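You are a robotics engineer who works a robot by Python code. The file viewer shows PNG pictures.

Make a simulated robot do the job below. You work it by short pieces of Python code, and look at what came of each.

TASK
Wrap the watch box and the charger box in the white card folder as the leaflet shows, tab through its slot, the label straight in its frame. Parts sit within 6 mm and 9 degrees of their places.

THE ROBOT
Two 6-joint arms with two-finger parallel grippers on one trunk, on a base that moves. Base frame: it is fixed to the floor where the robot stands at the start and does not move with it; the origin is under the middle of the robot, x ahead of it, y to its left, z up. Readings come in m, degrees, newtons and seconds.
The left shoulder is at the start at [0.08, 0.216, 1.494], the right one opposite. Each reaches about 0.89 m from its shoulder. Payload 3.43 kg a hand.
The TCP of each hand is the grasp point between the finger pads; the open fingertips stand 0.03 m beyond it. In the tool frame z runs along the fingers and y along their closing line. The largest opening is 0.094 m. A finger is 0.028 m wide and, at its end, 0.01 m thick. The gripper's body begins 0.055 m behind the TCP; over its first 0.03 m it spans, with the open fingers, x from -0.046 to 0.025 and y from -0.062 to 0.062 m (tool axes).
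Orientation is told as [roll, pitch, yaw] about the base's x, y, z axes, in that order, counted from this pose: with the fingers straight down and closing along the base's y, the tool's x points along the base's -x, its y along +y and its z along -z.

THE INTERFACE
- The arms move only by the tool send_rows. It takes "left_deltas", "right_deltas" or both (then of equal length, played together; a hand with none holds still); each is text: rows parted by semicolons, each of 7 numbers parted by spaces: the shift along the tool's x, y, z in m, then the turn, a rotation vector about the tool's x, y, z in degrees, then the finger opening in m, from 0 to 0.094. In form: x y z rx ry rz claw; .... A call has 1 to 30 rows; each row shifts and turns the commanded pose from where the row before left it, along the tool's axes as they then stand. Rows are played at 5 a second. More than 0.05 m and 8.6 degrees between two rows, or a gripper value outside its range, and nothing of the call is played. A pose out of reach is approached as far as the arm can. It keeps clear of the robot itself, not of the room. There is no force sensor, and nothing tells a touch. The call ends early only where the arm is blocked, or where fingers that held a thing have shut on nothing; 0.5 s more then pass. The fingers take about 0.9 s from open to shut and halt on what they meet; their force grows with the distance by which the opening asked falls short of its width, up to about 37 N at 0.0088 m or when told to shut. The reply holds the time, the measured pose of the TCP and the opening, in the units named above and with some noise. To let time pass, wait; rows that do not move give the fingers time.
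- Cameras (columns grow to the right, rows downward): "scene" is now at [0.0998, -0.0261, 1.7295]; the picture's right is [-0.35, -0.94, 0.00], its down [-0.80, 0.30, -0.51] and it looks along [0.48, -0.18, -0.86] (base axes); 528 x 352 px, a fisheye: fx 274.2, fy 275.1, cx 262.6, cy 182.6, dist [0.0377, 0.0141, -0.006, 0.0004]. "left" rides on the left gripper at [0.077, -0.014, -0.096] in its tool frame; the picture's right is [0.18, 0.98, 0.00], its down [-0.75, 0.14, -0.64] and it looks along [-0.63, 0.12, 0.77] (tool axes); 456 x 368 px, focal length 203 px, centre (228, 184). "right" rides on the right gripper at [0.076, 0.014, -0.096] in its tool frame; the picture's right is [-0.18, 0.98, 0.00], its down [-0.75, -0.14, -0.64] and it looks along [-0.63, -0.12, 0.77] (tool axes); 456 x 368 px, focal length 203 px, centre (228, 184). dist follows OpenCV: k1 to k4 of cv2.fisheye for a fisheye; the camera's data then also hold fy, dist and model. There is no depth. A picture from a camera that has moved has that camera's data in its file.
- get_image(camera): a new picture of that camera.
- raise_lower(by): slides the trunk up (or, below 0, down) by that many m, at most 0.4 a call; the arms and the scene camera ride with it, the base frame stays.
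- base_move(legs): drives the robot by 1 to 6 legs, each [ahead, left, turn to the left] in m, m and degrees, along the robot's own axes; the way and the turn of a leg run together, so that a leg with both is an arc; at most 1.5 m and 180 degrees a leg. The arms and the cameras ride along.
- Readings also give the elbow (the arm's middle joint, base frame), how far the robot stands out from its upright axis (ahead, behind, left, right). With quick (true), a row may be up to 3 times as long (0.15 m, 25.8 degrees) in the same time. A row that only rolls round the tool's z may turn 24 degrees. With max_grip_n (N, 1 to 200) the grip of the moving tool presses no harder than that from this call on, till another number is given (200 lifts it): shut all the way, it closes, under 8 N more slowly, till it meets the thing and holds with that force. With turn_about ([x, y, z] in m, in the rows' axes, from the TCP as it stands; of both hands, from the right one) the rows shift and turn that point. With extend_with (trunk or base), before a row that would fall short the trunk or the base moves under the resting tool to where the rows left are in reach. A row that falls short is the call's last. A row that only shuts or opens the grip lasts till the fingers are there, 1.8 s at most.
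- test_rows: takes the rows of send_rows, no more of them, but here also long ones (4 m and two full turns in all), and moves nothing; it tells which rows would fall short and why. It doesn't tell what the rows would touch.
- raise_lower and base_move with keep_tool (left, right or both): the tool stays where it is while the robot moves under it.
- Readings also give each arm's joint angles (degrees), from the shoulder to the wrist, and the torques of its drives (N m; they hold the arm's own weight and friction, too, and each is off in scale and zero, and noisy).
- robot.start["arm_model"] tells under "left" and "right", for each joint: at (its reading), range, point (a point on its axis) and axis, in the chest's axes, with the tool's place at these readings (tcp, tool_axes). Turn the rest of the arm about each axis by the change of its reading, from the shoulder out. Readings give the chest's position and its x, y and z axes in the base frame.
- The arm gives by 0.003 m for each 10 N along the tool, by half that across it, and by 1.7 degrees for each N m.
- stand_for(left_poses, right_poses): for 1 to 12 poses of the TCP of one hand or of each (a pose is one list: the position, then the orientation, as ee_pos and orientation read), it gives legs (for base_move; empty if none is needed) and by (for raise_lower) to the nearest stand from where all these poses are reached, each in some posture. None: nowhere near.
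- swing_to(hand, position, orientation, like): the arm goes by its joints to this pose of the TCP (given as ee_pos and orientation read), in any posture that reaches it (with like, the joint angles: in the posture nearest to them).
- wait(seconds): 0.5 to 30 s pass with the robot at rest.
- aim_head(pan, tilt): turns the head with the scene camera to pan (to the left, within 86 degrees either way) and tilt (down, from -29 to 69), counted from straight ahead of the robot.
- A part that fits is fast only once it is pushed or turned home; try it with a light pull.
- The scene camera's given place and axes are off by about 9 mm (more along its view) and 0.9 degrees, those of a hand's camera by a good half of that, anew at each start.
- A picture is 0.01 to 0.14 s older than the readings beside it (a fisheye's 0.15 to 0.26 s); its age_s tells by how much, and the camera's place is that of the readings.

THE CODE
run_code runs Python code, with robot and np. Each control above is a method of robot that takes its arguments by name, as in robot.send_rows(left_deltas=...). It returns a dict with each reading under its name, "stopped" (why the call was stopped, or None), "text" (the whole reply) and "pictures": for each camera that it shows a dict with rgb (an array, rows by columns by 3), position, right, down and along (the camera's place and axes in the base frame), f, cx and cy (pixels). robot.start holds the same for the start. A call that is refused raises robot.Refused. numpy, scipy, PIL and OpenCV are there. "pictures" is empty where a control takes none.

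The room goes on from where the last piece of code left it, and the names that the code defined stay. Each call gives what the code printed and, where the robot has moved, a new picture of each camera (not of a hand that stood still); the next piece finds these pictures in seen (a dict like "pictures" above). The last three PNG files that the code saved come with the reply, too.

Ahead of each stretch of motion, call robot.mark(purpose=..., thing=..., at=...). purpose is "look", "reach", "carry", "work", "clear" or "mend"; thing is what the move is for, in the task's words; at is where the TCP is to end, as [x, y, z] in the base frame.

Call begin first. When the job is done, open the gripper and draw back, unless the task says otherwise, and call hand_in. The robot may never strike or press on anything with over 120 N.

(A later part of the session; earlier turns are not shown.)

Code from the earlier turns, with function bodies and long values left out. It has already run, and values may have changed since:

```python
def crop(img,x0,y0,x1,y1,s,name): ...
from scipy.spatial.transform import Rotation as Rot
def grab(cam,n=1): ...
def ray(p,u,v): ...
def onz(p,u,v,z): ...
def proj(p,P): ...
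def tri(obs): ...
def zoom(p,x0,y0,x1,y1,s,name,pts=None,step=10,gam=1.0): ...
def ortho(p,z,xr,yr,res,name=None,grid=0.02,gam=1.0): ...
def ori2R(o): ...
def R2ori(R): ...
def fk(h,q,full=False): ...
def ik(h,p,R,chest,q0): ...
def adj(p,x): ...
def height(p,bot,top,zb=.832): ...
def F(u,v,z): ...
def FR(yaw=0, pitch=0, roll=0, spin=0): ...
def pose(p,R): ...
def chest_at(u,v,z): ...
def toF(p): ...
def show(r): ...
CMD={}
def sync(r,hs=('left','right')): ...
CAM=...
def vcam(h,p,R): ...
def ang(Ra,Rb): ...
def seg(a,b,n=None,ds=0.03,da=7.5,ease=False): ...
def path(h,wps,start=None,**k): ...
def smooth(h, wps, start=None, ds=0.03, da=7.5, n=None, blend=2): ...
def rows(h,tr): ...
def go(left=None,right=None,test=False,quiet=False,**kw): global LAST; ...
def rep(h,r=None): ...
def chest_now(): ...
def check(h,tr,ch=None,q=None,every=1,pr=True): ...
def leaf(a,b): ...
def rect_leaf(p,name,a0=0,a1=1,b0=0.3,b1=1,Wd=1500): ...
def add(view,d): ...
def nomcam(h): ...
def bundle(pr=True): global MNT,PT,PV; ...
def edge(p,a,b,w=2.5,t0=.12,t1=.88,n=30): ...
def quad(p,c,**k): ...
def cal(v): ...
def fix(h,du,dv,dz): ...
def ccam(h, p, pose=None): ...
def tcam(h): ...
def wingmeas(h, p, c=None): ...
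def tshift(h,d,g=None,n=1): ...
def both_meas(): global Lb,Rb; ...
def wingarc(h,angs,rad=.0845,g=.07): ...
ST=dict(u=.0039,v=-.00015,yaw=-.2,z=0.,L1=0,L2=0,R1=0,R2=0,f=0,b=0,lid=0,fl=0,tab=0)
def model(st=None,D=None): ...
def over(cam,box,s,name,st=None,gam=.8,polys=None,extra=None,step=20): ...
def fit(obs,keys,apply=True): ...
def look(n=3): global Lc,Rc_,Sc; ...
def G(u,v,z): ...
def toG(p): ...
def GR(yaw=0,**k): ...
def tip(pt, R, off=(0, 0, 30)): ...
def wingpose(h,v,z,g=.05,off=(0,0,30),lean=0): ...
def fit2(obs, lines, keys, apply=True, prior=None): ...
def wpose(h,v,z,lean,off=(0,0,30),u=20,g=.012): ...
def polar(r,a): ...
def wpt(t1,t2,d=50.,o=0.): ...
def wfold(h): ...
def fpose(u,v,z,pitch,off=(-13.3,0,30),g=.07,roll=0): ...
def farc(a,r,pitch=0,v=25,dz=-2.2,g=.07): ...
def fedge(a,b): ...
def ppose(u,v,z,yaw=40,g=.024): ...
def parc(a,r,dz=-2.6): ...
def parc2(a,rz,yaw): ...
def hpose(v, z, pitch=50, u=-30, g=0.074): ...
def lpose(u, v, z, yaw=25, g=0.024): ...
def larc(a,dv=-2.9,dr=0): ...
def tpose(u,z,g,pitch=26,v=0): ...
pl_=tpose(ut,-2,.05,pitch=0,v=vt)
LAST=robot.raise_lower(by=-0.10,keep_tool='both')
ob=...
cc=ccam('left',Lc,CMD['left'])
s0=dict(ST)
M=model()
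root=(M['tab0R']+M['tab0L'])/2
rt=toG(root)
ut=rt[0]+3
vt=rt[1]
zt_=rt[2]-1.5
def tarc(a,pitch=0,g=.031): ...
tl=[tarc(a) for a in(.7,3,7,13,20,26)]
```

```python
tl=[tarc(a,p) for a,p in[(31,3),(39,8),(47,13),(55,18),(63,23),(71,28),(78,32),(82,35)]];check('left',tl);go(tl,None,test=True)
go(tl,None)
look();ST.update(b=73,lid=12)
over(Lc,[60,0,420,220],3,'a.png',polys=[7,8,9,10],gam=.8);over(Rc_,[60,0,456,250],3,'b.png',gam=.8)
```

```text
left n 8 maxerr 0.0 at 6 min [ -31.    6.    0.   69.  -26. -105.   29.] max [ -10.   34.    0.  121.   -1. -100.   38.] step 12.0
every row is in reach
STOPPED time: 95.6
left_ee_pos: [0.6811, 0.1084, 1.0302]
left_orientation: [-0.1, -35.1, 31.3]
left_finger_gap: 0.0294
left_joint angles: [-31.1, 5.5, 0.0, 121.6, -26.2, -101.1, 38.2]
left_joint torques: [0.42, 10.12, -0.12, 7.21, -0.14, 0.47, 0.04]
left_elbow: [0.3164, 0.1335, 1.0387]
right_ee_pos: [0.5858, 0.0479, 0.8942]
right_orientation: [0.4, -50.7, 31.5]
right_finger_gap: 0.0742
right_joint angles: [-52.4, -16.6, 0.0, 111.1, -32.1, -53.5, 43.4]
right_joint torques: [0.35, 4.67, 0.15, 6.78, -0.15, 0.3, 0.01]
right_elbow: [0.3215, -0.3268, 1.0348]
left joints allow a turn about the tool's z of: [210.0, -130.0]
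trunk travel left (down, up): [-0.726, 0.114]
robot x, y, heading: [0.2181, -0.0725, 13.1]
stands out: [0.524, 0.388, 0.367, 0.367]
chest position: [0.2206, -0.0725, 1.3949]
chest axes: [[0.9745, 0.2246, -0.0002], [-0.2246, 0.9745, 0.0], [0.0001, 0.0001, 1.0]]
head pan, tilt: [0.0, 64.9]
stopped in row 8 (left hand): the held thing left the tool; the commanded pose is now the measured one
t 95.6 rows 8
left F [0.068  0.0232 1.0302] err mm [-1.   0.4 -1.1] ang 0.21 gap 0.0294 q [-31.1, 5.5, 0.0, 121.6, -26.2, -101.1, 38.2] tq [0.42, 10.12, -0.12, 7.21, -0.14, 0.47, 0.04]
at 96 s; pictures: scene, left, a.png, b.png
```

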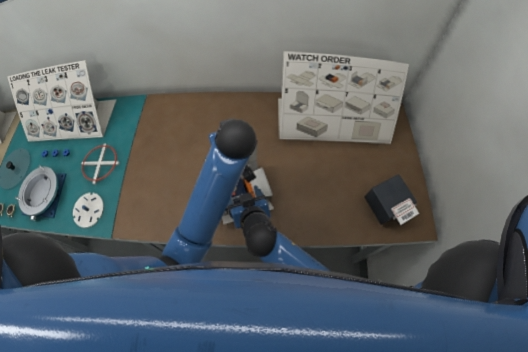

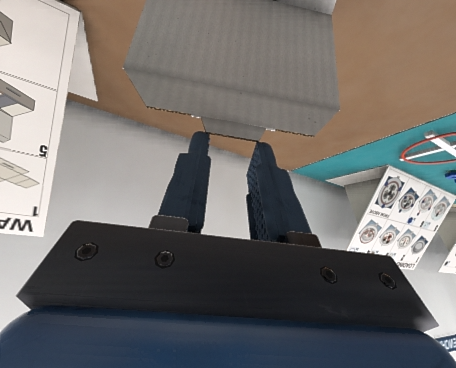

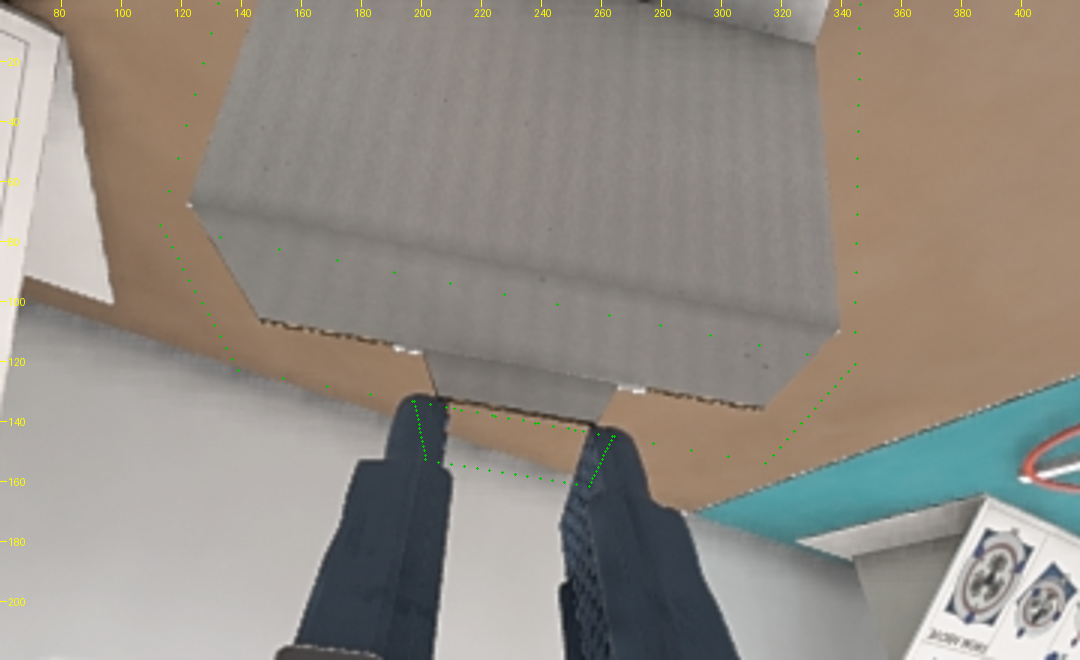

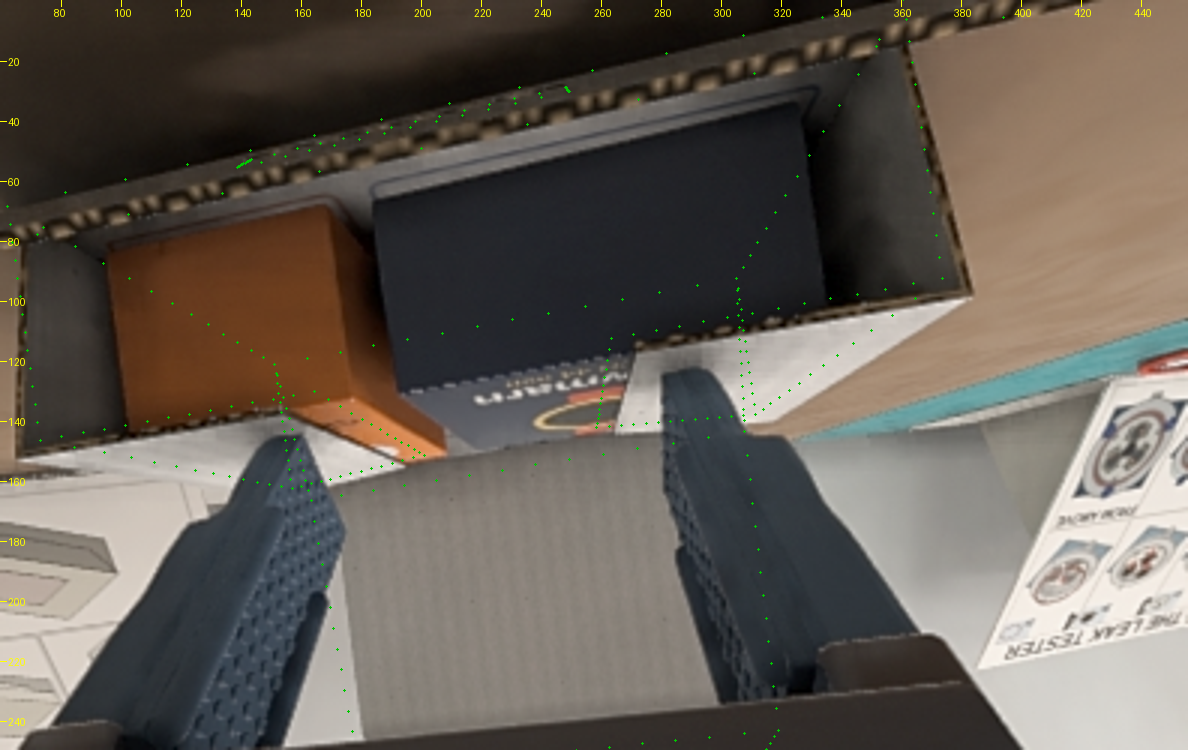

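```python
sync(LAST);CMD['left']=(CMD['left'][0],CMD['left'][1],.0294);CMD['right']=(CMD['right'][0],CMD['right'][1],.074)
look()
ob={'flapeR':(146.5,105.5),'flapeL':(313.7,135),'tab0R':(200.3,116.3),'tab0L':(265.3,127.3),'tab1R':(205,131.3),'tab1L':(258.5,140.3),'flapcR':(122.5,67.5),'flapcL':(339,109.7),'lidcL':(331.5,14.5)}
ST.update(b=45,lid=45)
fit([(Lc,ob)],['u','v','b','lid','fl','tab'],False)
fit([(Lc,ob)],['b','lid','fl','tab'])
over(Lc,[60,0,420,220],3,'a.png',polys=[7,8,9,10],gam=.8);over(Rc_,[60,0,456,250],3,'b.png',gam=.8);over(Sc,[170,110,320,245],7,'c.png')
print(toG(CMD['right'][0]+CMD['right'][1]@[.0133,0,.03]),toG(CMD['left'][0]+CMD['left'][1]@[.0133,0,.03]))
for u,z,pi in[(-100,25,42),(-100,55,42),(-100,55,47),(-88,24,47),(-88,24,50),(-70,28,55),(-52,30,60),(-110,55,42)]:
    print(u,z,pi,robot.test_rows(right_deltas=rows('right',[fpose(u,0,z,pi)]))['text'][:110])
```

```text
{'u': -0.0001, 'v': -0.0006, 'b': 41.845, 'lid': 50.0272, 'fl': 4.3393, 'tab': 4.6354} res [-1.1 -0.2  0.4  1.6  1.3 -0.6 -0.3  0.2  0.5 -0.1  0.4  0.4  0.5 -1.3 -1.2  0.5 -0.8 -0.4]
{'b': 42.9342, 'lid': 50.14, 'fl': 3.7934, 'tab': 5.1137} res [-2.2 -0.3  0.4  1.8  0.5 -0.6 -0.6  0.3 -0.2 -0.2  0.2  0.3 -0.5 -1.2 -1.4  0.8 -2.4  2.1]
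[-28.4181  -0.3603  43.907 ] [ 76.0248   1.3295 177.008 ]
-100 25 42 right hand would fall short: row 1 (row 1: the arm would meet the robot's body; short by 0.007 m and 1.0 degre
-100 55 42 right hand would fall short: row 1 (row 1: the arm would meet the robot's body; short by 0.007 m and 1.0 degre
-100 55 47 right hand would fall short: row 1 (row 1: the arm would meet the robot's body; short by 0.021 m and 1.0 degre
-88 24 47 right hand would fall short: row 1 (row 1: the arm would meet the robot's body; short by 0.008 m and 0.0 degre
-88 24 50 right hand would fall short: row 1 (row 1: the arm would meet the robot's body; short by 0.016 m and 0.0 degre
-70 28 55 right hand would fall short: row 1 (row 1: the arm would meet the robot's body; short by 0.007 m and 0.0 degre
-52 30 60 every row is in reach
-110 55 42 right hand would fall short: row 1 (row 1: the arm would meet the robot's body; short by 0.018 m and 2.0 degre
at 96 s; pictures: scene, a.png, b.png, c.png
```

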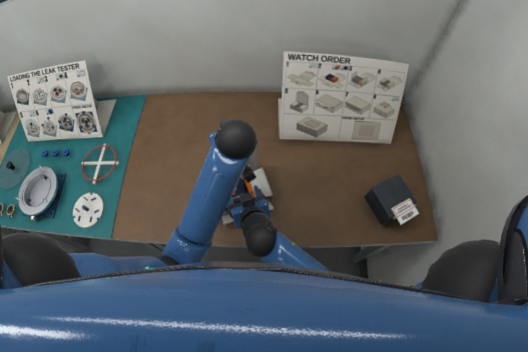

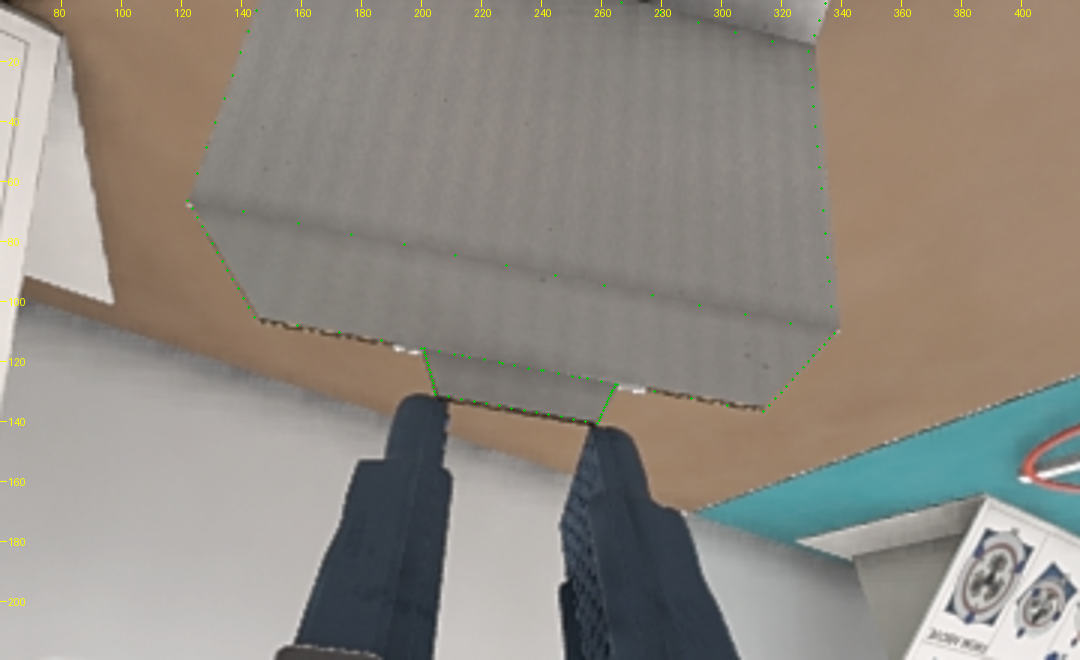

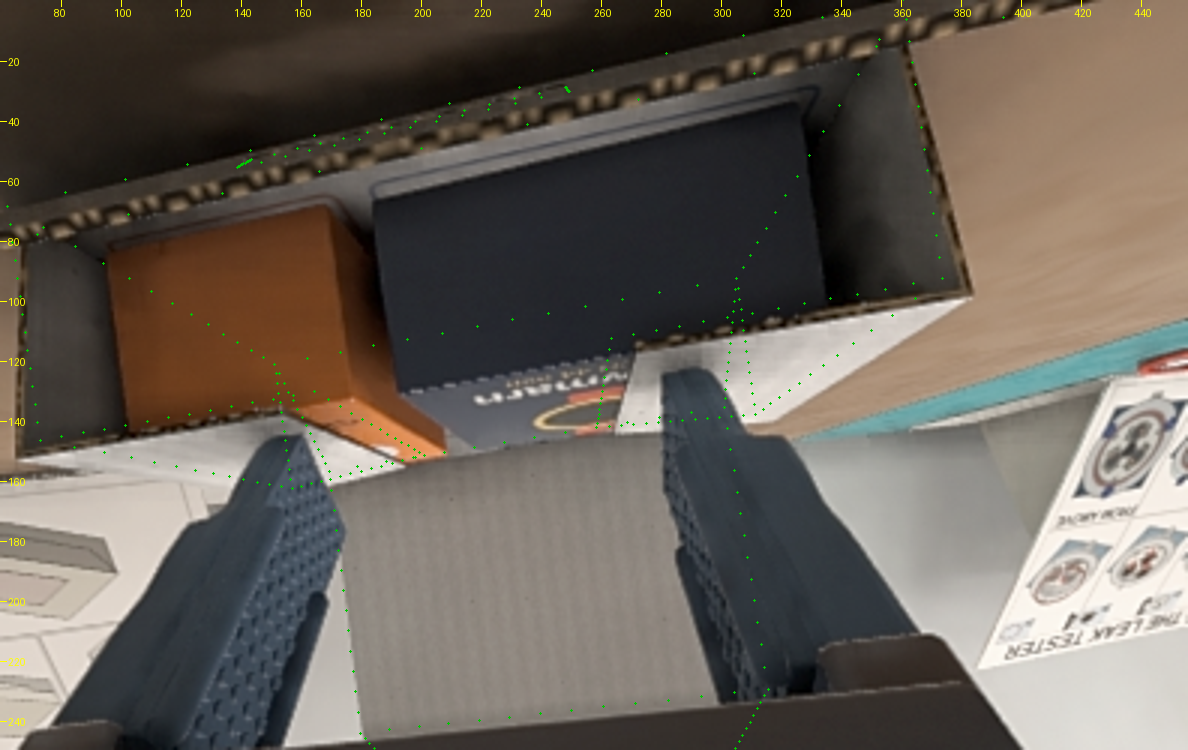

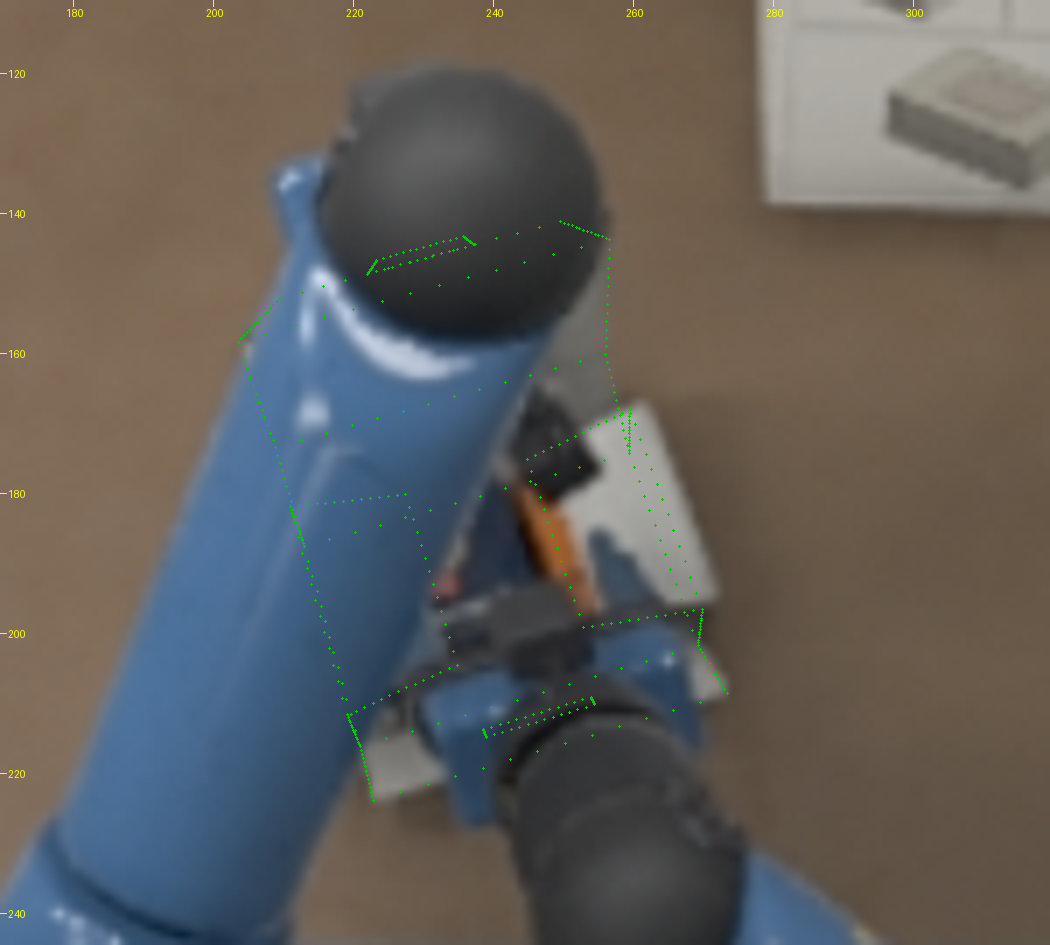

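```python
robot.mark(purpose='reach',thing='lid of the card folder',at=wpose('left',55,35,55,u=165)[0].tolist())
LAST=robot.base_move(legs=[[-0.06,0,0]],keep_tool='both');print(LAST['stopped'],LAST['chest position'],LAST['time']);rep('left');rep('right')
sync(LAST)
look()
over(Lc,[60,0,420,220],3,'a.png',polys=[7,8,9,10],gam=.8);over(Rc_,[60,0,456,250],3,'b.png',gam=.8);over(Sc,[170,100,320,235],7,'c.png')
```

```text
None [0.1609, -0.0859, 1.3935] 97.4
left F [0.0672 0.0229 1.0301] err mm [-0.8 -0.2 -0.1] ang 0.0 gap 0.0294 q [-26.6, 13.0, 0.0, 111.6, -24.0, -97.3, 35.9] tq [0.19, 11.85, -0.21, 7.69, -0.19, 0.53, 0.07]
right F [-0.0387 -0.0141  0.8945] err mm [-0.3  0.4  0.3] ang 0.0 gap 0.0742 q [-43.0, -10.2, 0.0, 105.7, -24.3, -50.0, 32.2] tq [0.76, 6.8, 0.37, 6.35, -0.22, 0.55, 0.02]
at 97 s; pictures: scene, a.png, b.png, c.png
```

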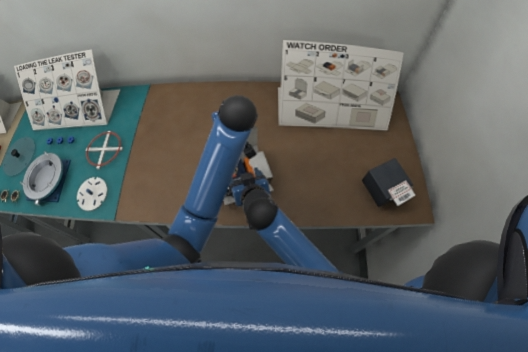

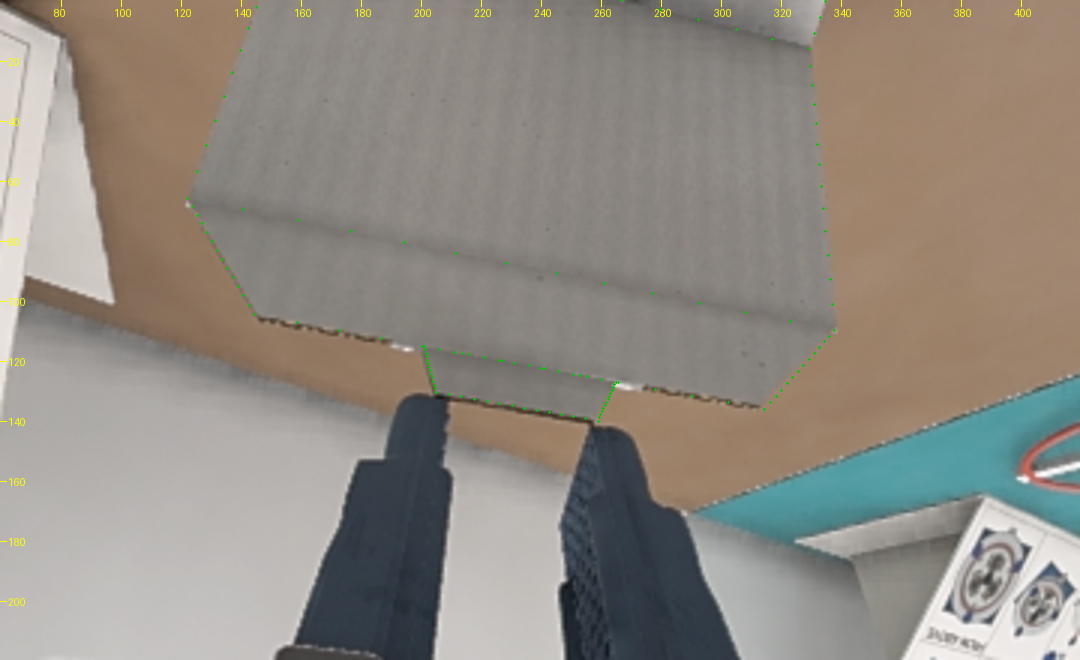

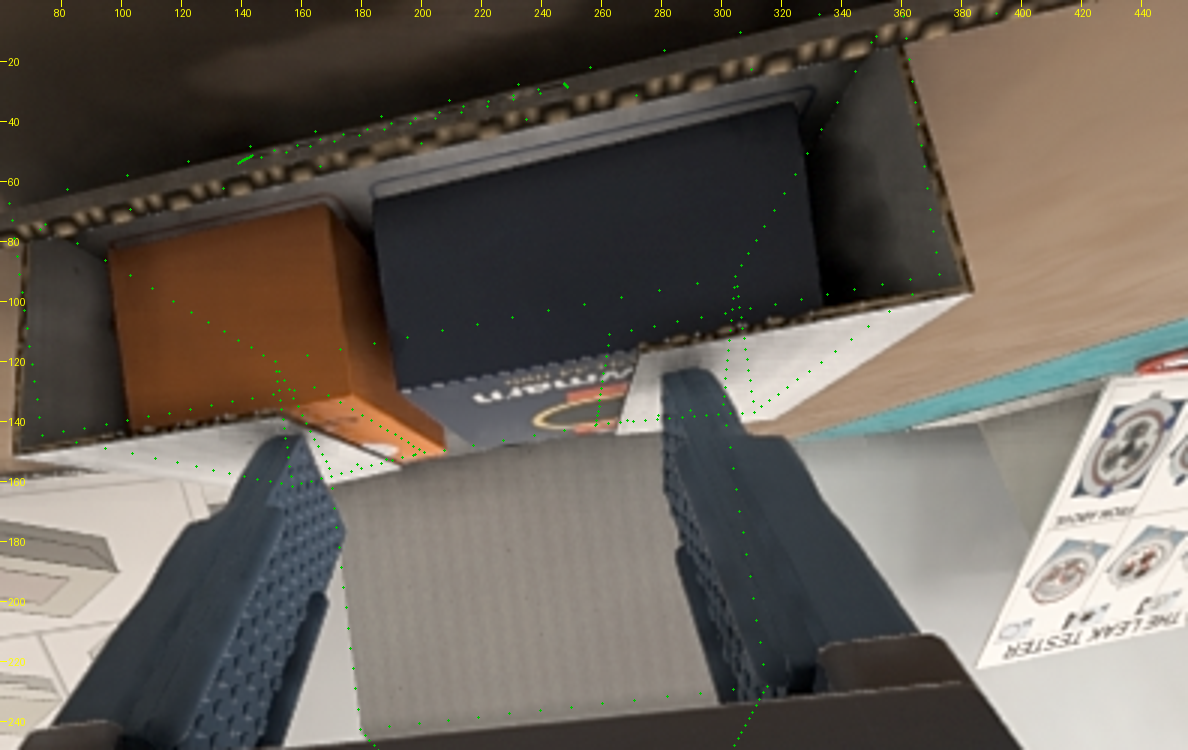

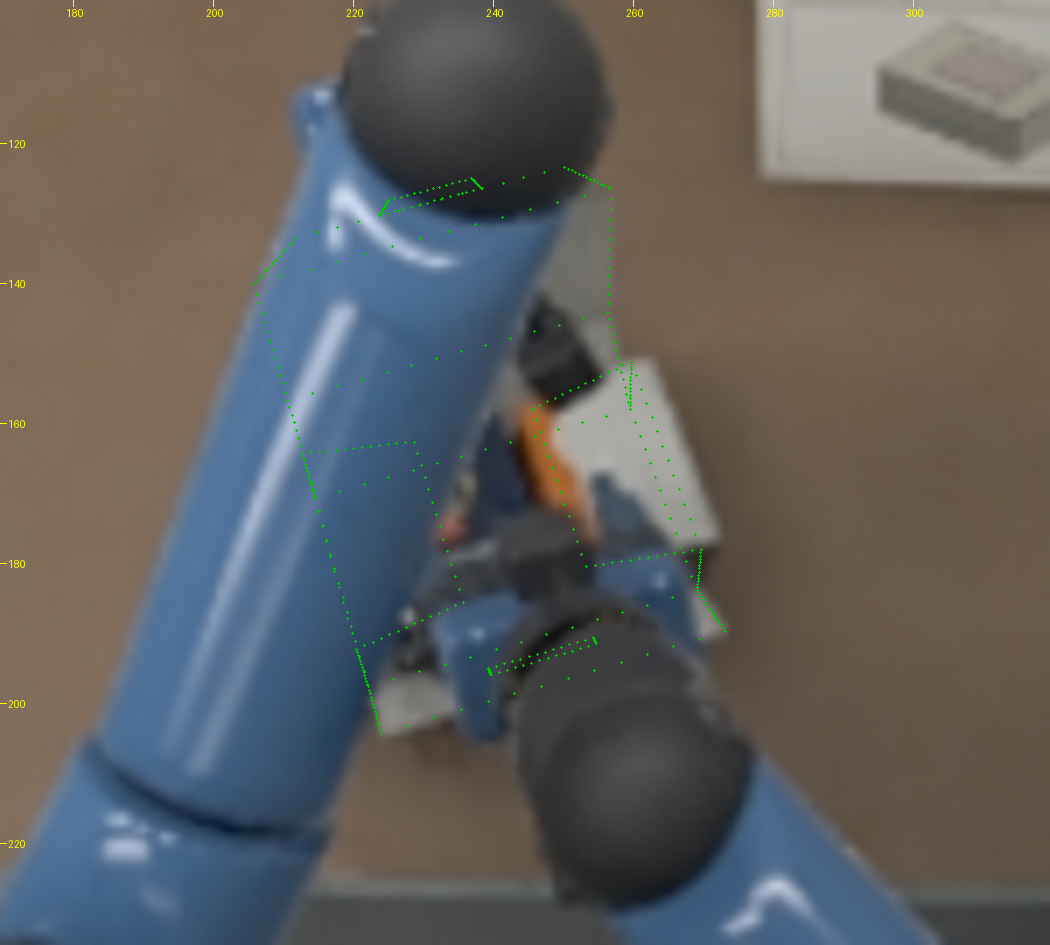

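```python
HOLD=(CMD['right'][0]-[0,0,.002],CMD['right'][1],.074)
R_=GR(yaw=-45,pitch=45)
tl=[(CMD['left'][0]+[0.002,0.002,.005],CMD['left'][1],.0294)]
tl+=smooth('left',[(tip(G(130,85,130),R_),R_,.012),wpose('left',102,40,55,u=172)],start=tl[-1],da=8)
check('left',tl);go(tl,None,test=True)
go(tl,[HOLD])
look();ST.update(b=17,lid=22,fl=0,tab=0)
over(Lc,[0,0,456,250],3,'a.png',polys=[7,8,9,10],gam=.8);over(Sc,[170,100,320,235],7,'c.png')
```

```text
left n 14 maxerr 0.0 at 11 min [-26.   1.   0.  53. -24. -98. -99.] max [ 19.  27.   0. 116.  55. -73.  36.] step 13.0
every row is in reach
t 100.6 rows 14
left F [0.1259 0.1744 0.88  ] err mm [0.5 0.1 1.8] ang 0.12 gap 0.0114 q [19.5, 26.9, 0.0, 53.4, 55.4, -85.2, -98.7] tq [0.0, 16.42, -0.15, 7.82, 1.09, 0.0, 0.1]
right F [-0.0369 -0.0133  0.8937] err mm [1.8 0.8 1.2] ang 0.22 gap 0.0742 q [-43.0, -10.2, 0.0, 105.4, -24.5, -49.7, 32.5] tq [0.7, 5.65, 0.38, 5.48, 0.01, 0.16, 0.03]
at 101 s; pictures: scene, left, a.png, c.png
```

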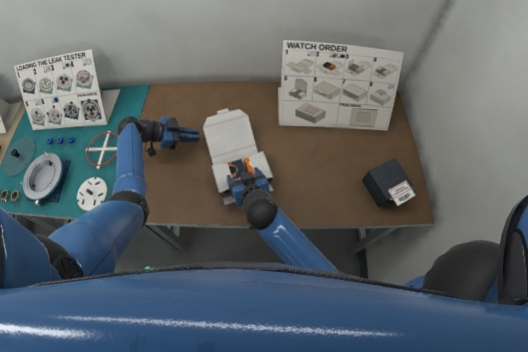

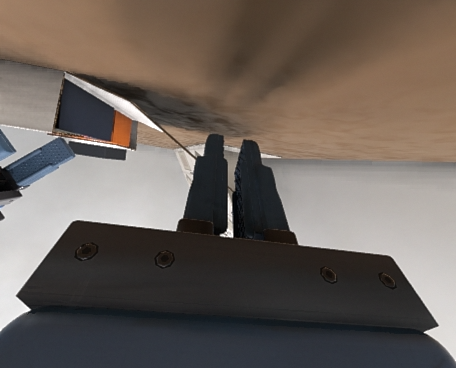

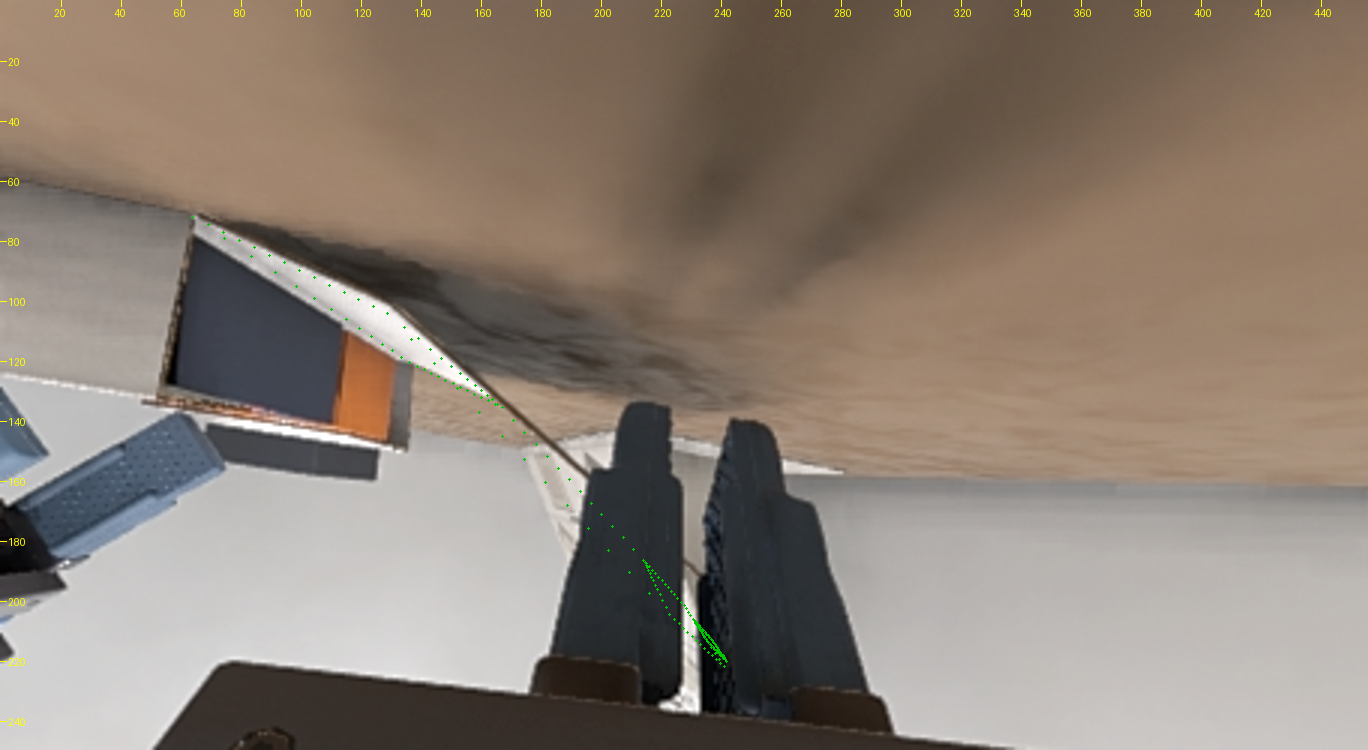

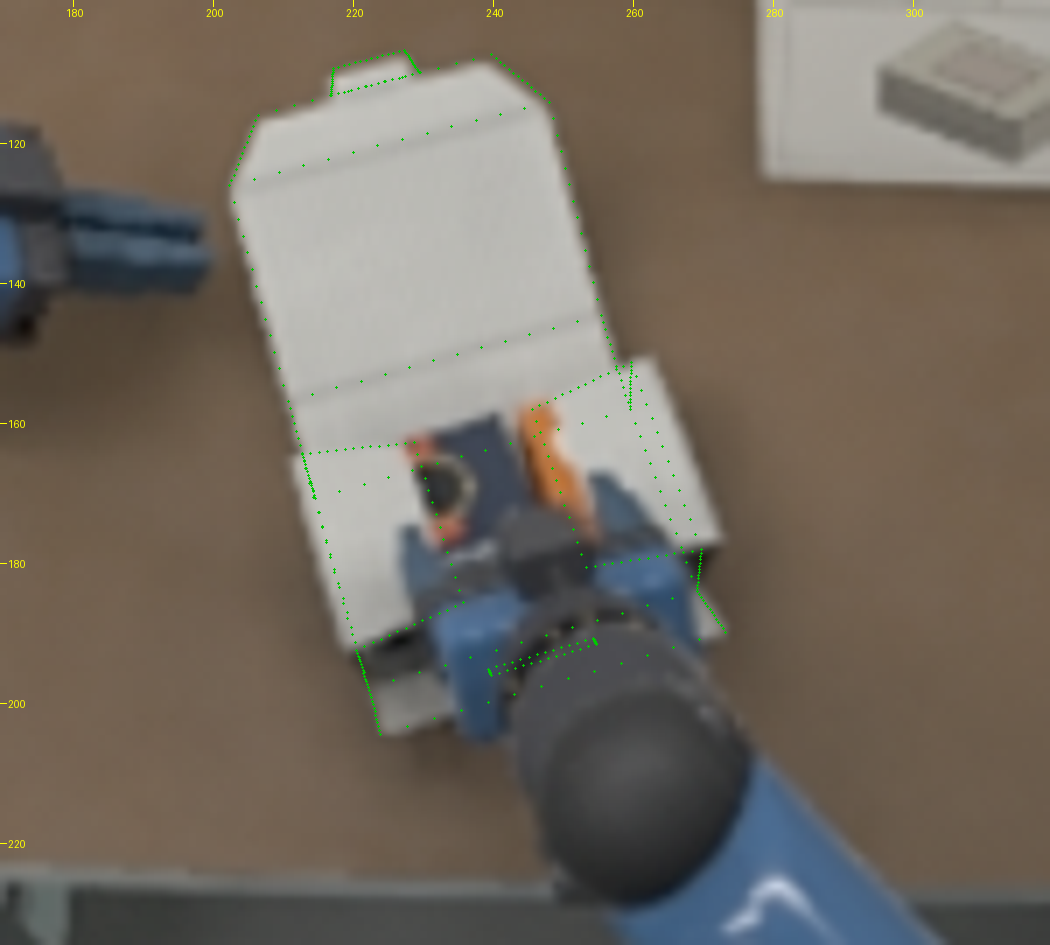

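```python
ST.update(b=15,lid=20)
FP=np.array([[x,s*y,z] for x in np.linspace(-13.8,13.8,9) for z in np.arange(-40,30.1,1.) for s in(1,-1) for y in(6,(13.5 if z>29 else 15 if z>27 else 16 if z>7 else 20.5))])/1000
def lidpose(b,lid,s,vc=56,lean=55,clear=0.):
    # left fingers tangent to the lid's outer face; s = place of the fingertip centre along the lid
    a=np.radians(b);t=np.radians(b+lid);H=np.array([49.7+48.5*np.cos(a),-.9+48.5*np.sin(a)])
    d=np.array([np.cos(t),np.sin(t)]);n=np.array([np.sin(t),-np.cos(t)])
    p,R,g=wpose('left',vc,0,lean,u=0);X=np.array([toG(x) for x in(p+FP[::1]@R.T)]) if (vc,lean) not in FPC else FPC[vc,lean];FPC[vc,lean]=X
    X=X[X[:,1]<=77.7][:,[0,2]];c=H+s*d+n*(.9+clear-(X@n).min())
    return wpose('left',vc,c[1],lean,u=c[0])
FPC={}
w0=lidpose(15,20,82,62,clear=4);print(toG(w0[0]+w0[1]@[0,0,.03]),toG(w0[0]+w0[1]@CAM['left'][0]))
tl=path('left',[(w0[0]+ (G(0,35,0)-G(0,0,0)),w0[1],.012,dict(n=1)),w0+(dict(n=2),)])
tl+=[lidpose(*x) for x in[(17,22,82,62),(25,28,79,61),(36,33,76,60),(48,36,73,59),(60,38,71,58),(71,40,71,57),(77,41,71,56)]]
pe=HOLD[0]+HOLD[1]@[.0133,0,.03]
def hold(pitch,du=0,dz=0,g=.074):
    R=Rot.from_rotvec((G(0,1,0)-G(0,0,0))*1000*np.radians(50.7-pitch)).as_matrix()@HOLD[1];return (tip(pe+G(du,0,dz)-G(0,0,0),R,(13.3,0,30)),R,g)
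tr=[hold(p) for p in np.linspace(52,64,7)]
check('left',tl);check('right',tr);go(tl,tr,test=True)
robot.mark(purpose='work',thing='back wall and lid of the card folder',at=lidpose(90,62,75)[0].tolist())
go(tl,tr)
look();ST.update(b=77,lid=41)
over(Lc,[0,0,456,250],3,'a.png',polys=[7,8,9,10],gam=.8);over(Rc_,[60,0,456,250],3,'b.png',gam=.8);over(Sc,[170,100,320,235],7,'c.png')
```

```text
[186.13    62.      26.6781] [172.323  209.1648  36.7015]
left n 10 maxerr 0.0 at 6 min [  13.    4.    0.   42.   55.  -93. -103.] max [ 19.  32.   0. 100.  57. -78. -76.] step 13.0
right n 7 maxerr 0.0 at 4 min [-46. -14.   0. 101. -46. -48.  34.] max [-43. -11.   0. 105. -26. -34.  54.] step 4.0
every row is in reach
t 103.0 rows 10
left F [0.0193 0.0899 0.9577] err mm [ 0.2 -0.4  1.3] ang 0.26 gap 0.0114 q [12.8, 3.7, 0.0, 100.3, 54.9, -93.4, -75.6] tq [0.97, 10.11, -0.15, 7.44, 1.05, 0.03, 0.02]
right F [-0.0446 -0.0162  0.8894] err mm [ 0.2 -0.1  1.1] ang 0.45 gap 0.0742 q [-46.0, -14.1, 0.0, 100.9, -46.4, -34.6, 53.5] tq [0.66, 3.83, 0.26, 5.5, -0.11, 0.08, -0.06]
at 103 s; pictures: scene, right, left, a.png, b.png, c.png
```

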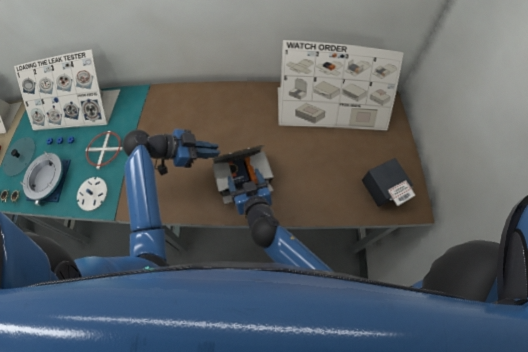

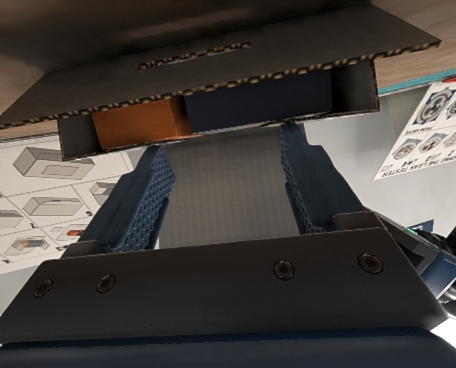

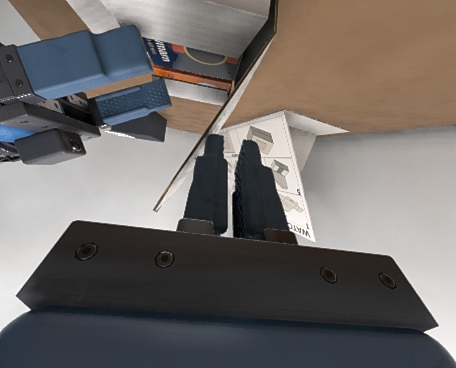

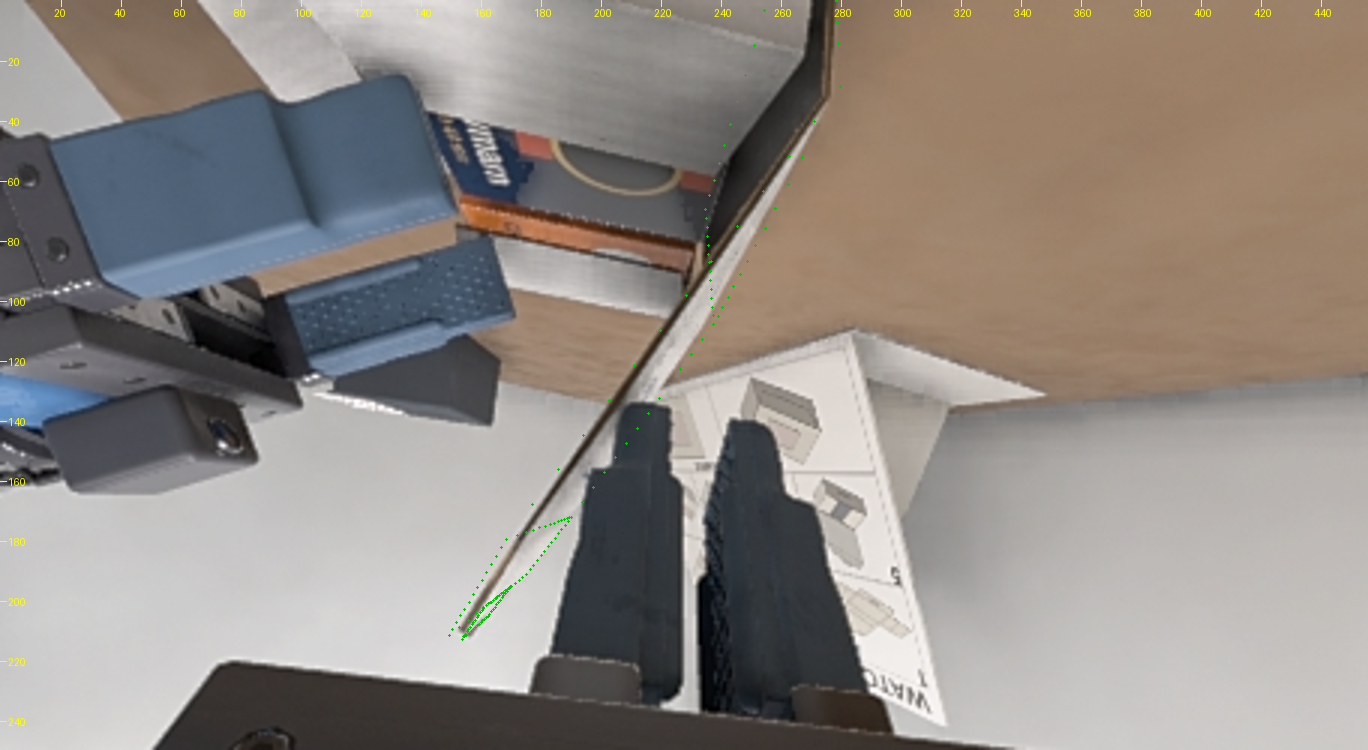

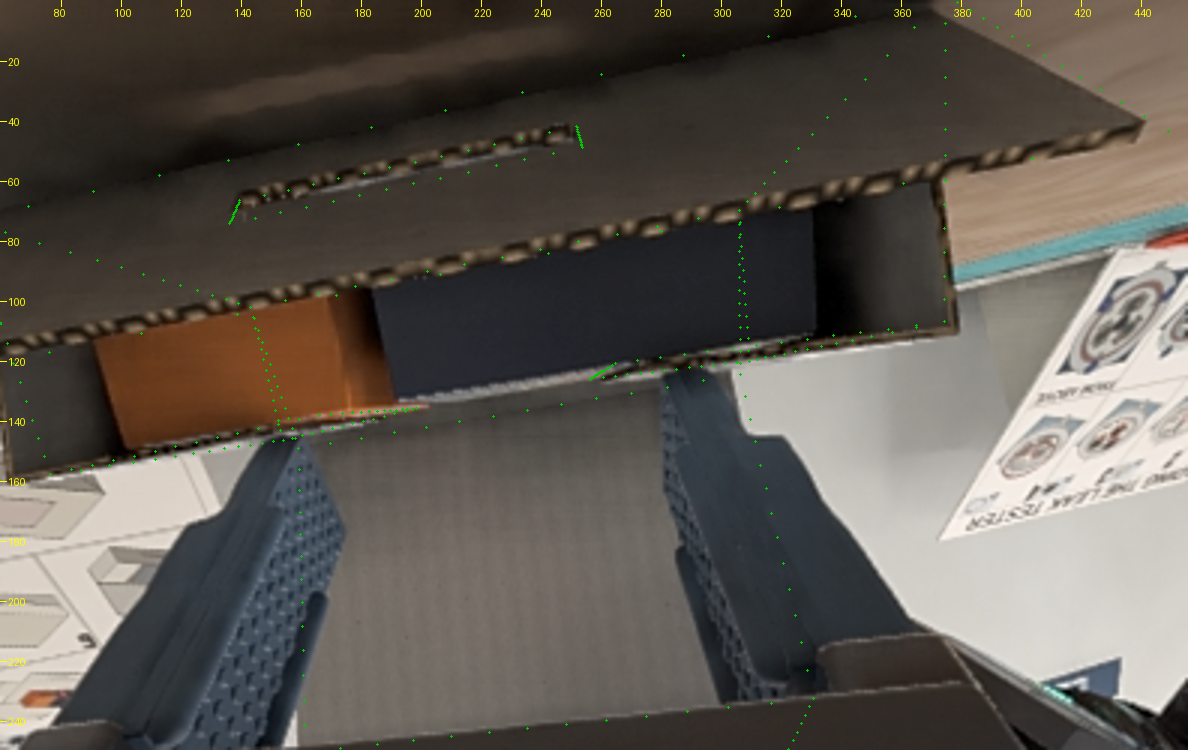

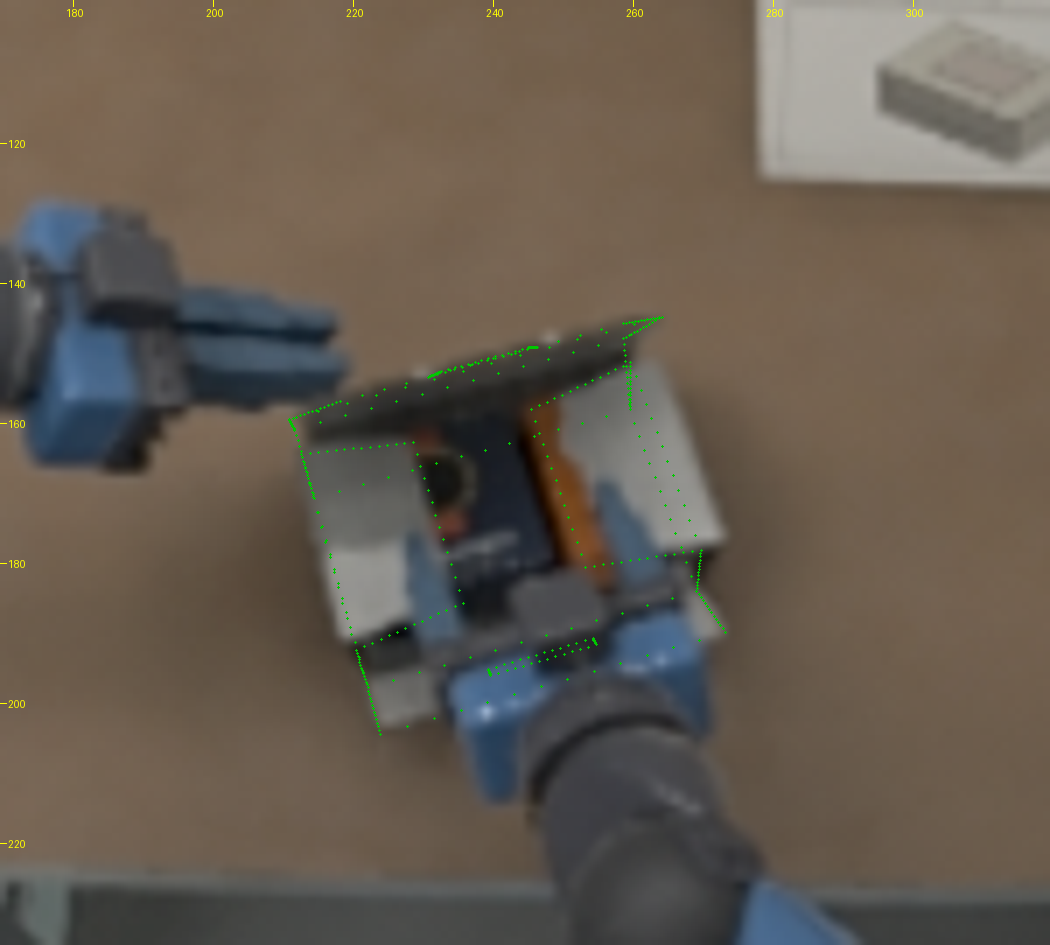

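```python
tl=[lidpose(*x) for x in[(82,40,71),(88,42,71),(90,48,72),(90,56,72),(90,61,73),(90,63,73)]]
go(tl,None,test=True)
go(tl,None);rep('right')
look();ST.update(b=90,lid=63)
over(Lc,[0,0,456,250],3,'a.png',polys=[7,8,9,10],gam=.8);over(Rc_,[60,0,456,250],3,'b.png',gam=.6);over(Sc,[170,100,320,235],7,'c.png')
```

```text
every row is in reach
t 105.5 rows 6
left F [-0.0284  0.0739  0.9361] err mm [1.9 0.1 1.8] ang 0.27 gap 0.0114 q [12.0, -4.7, 0.0, 105.6, 54.7, -91.0, -77.6] tq [-0.01, 7.37, -0.14, 7.4, 1.06, 0.09, 0.05]
right F [-0.0443 -0.016   0.8894] err mm [0.4 0.1 1.1] ang 0.36 gap 0.0742 q [-46.0, -14.1, 0.0, 100.9, -46.4, -34.6, 53.5] tq [0.28, 3.76, 0.25, 5.64, -0.08, 0.1, 0.0]
at 105 s; pictures: scene, left, a.png, b.png, c.png
```

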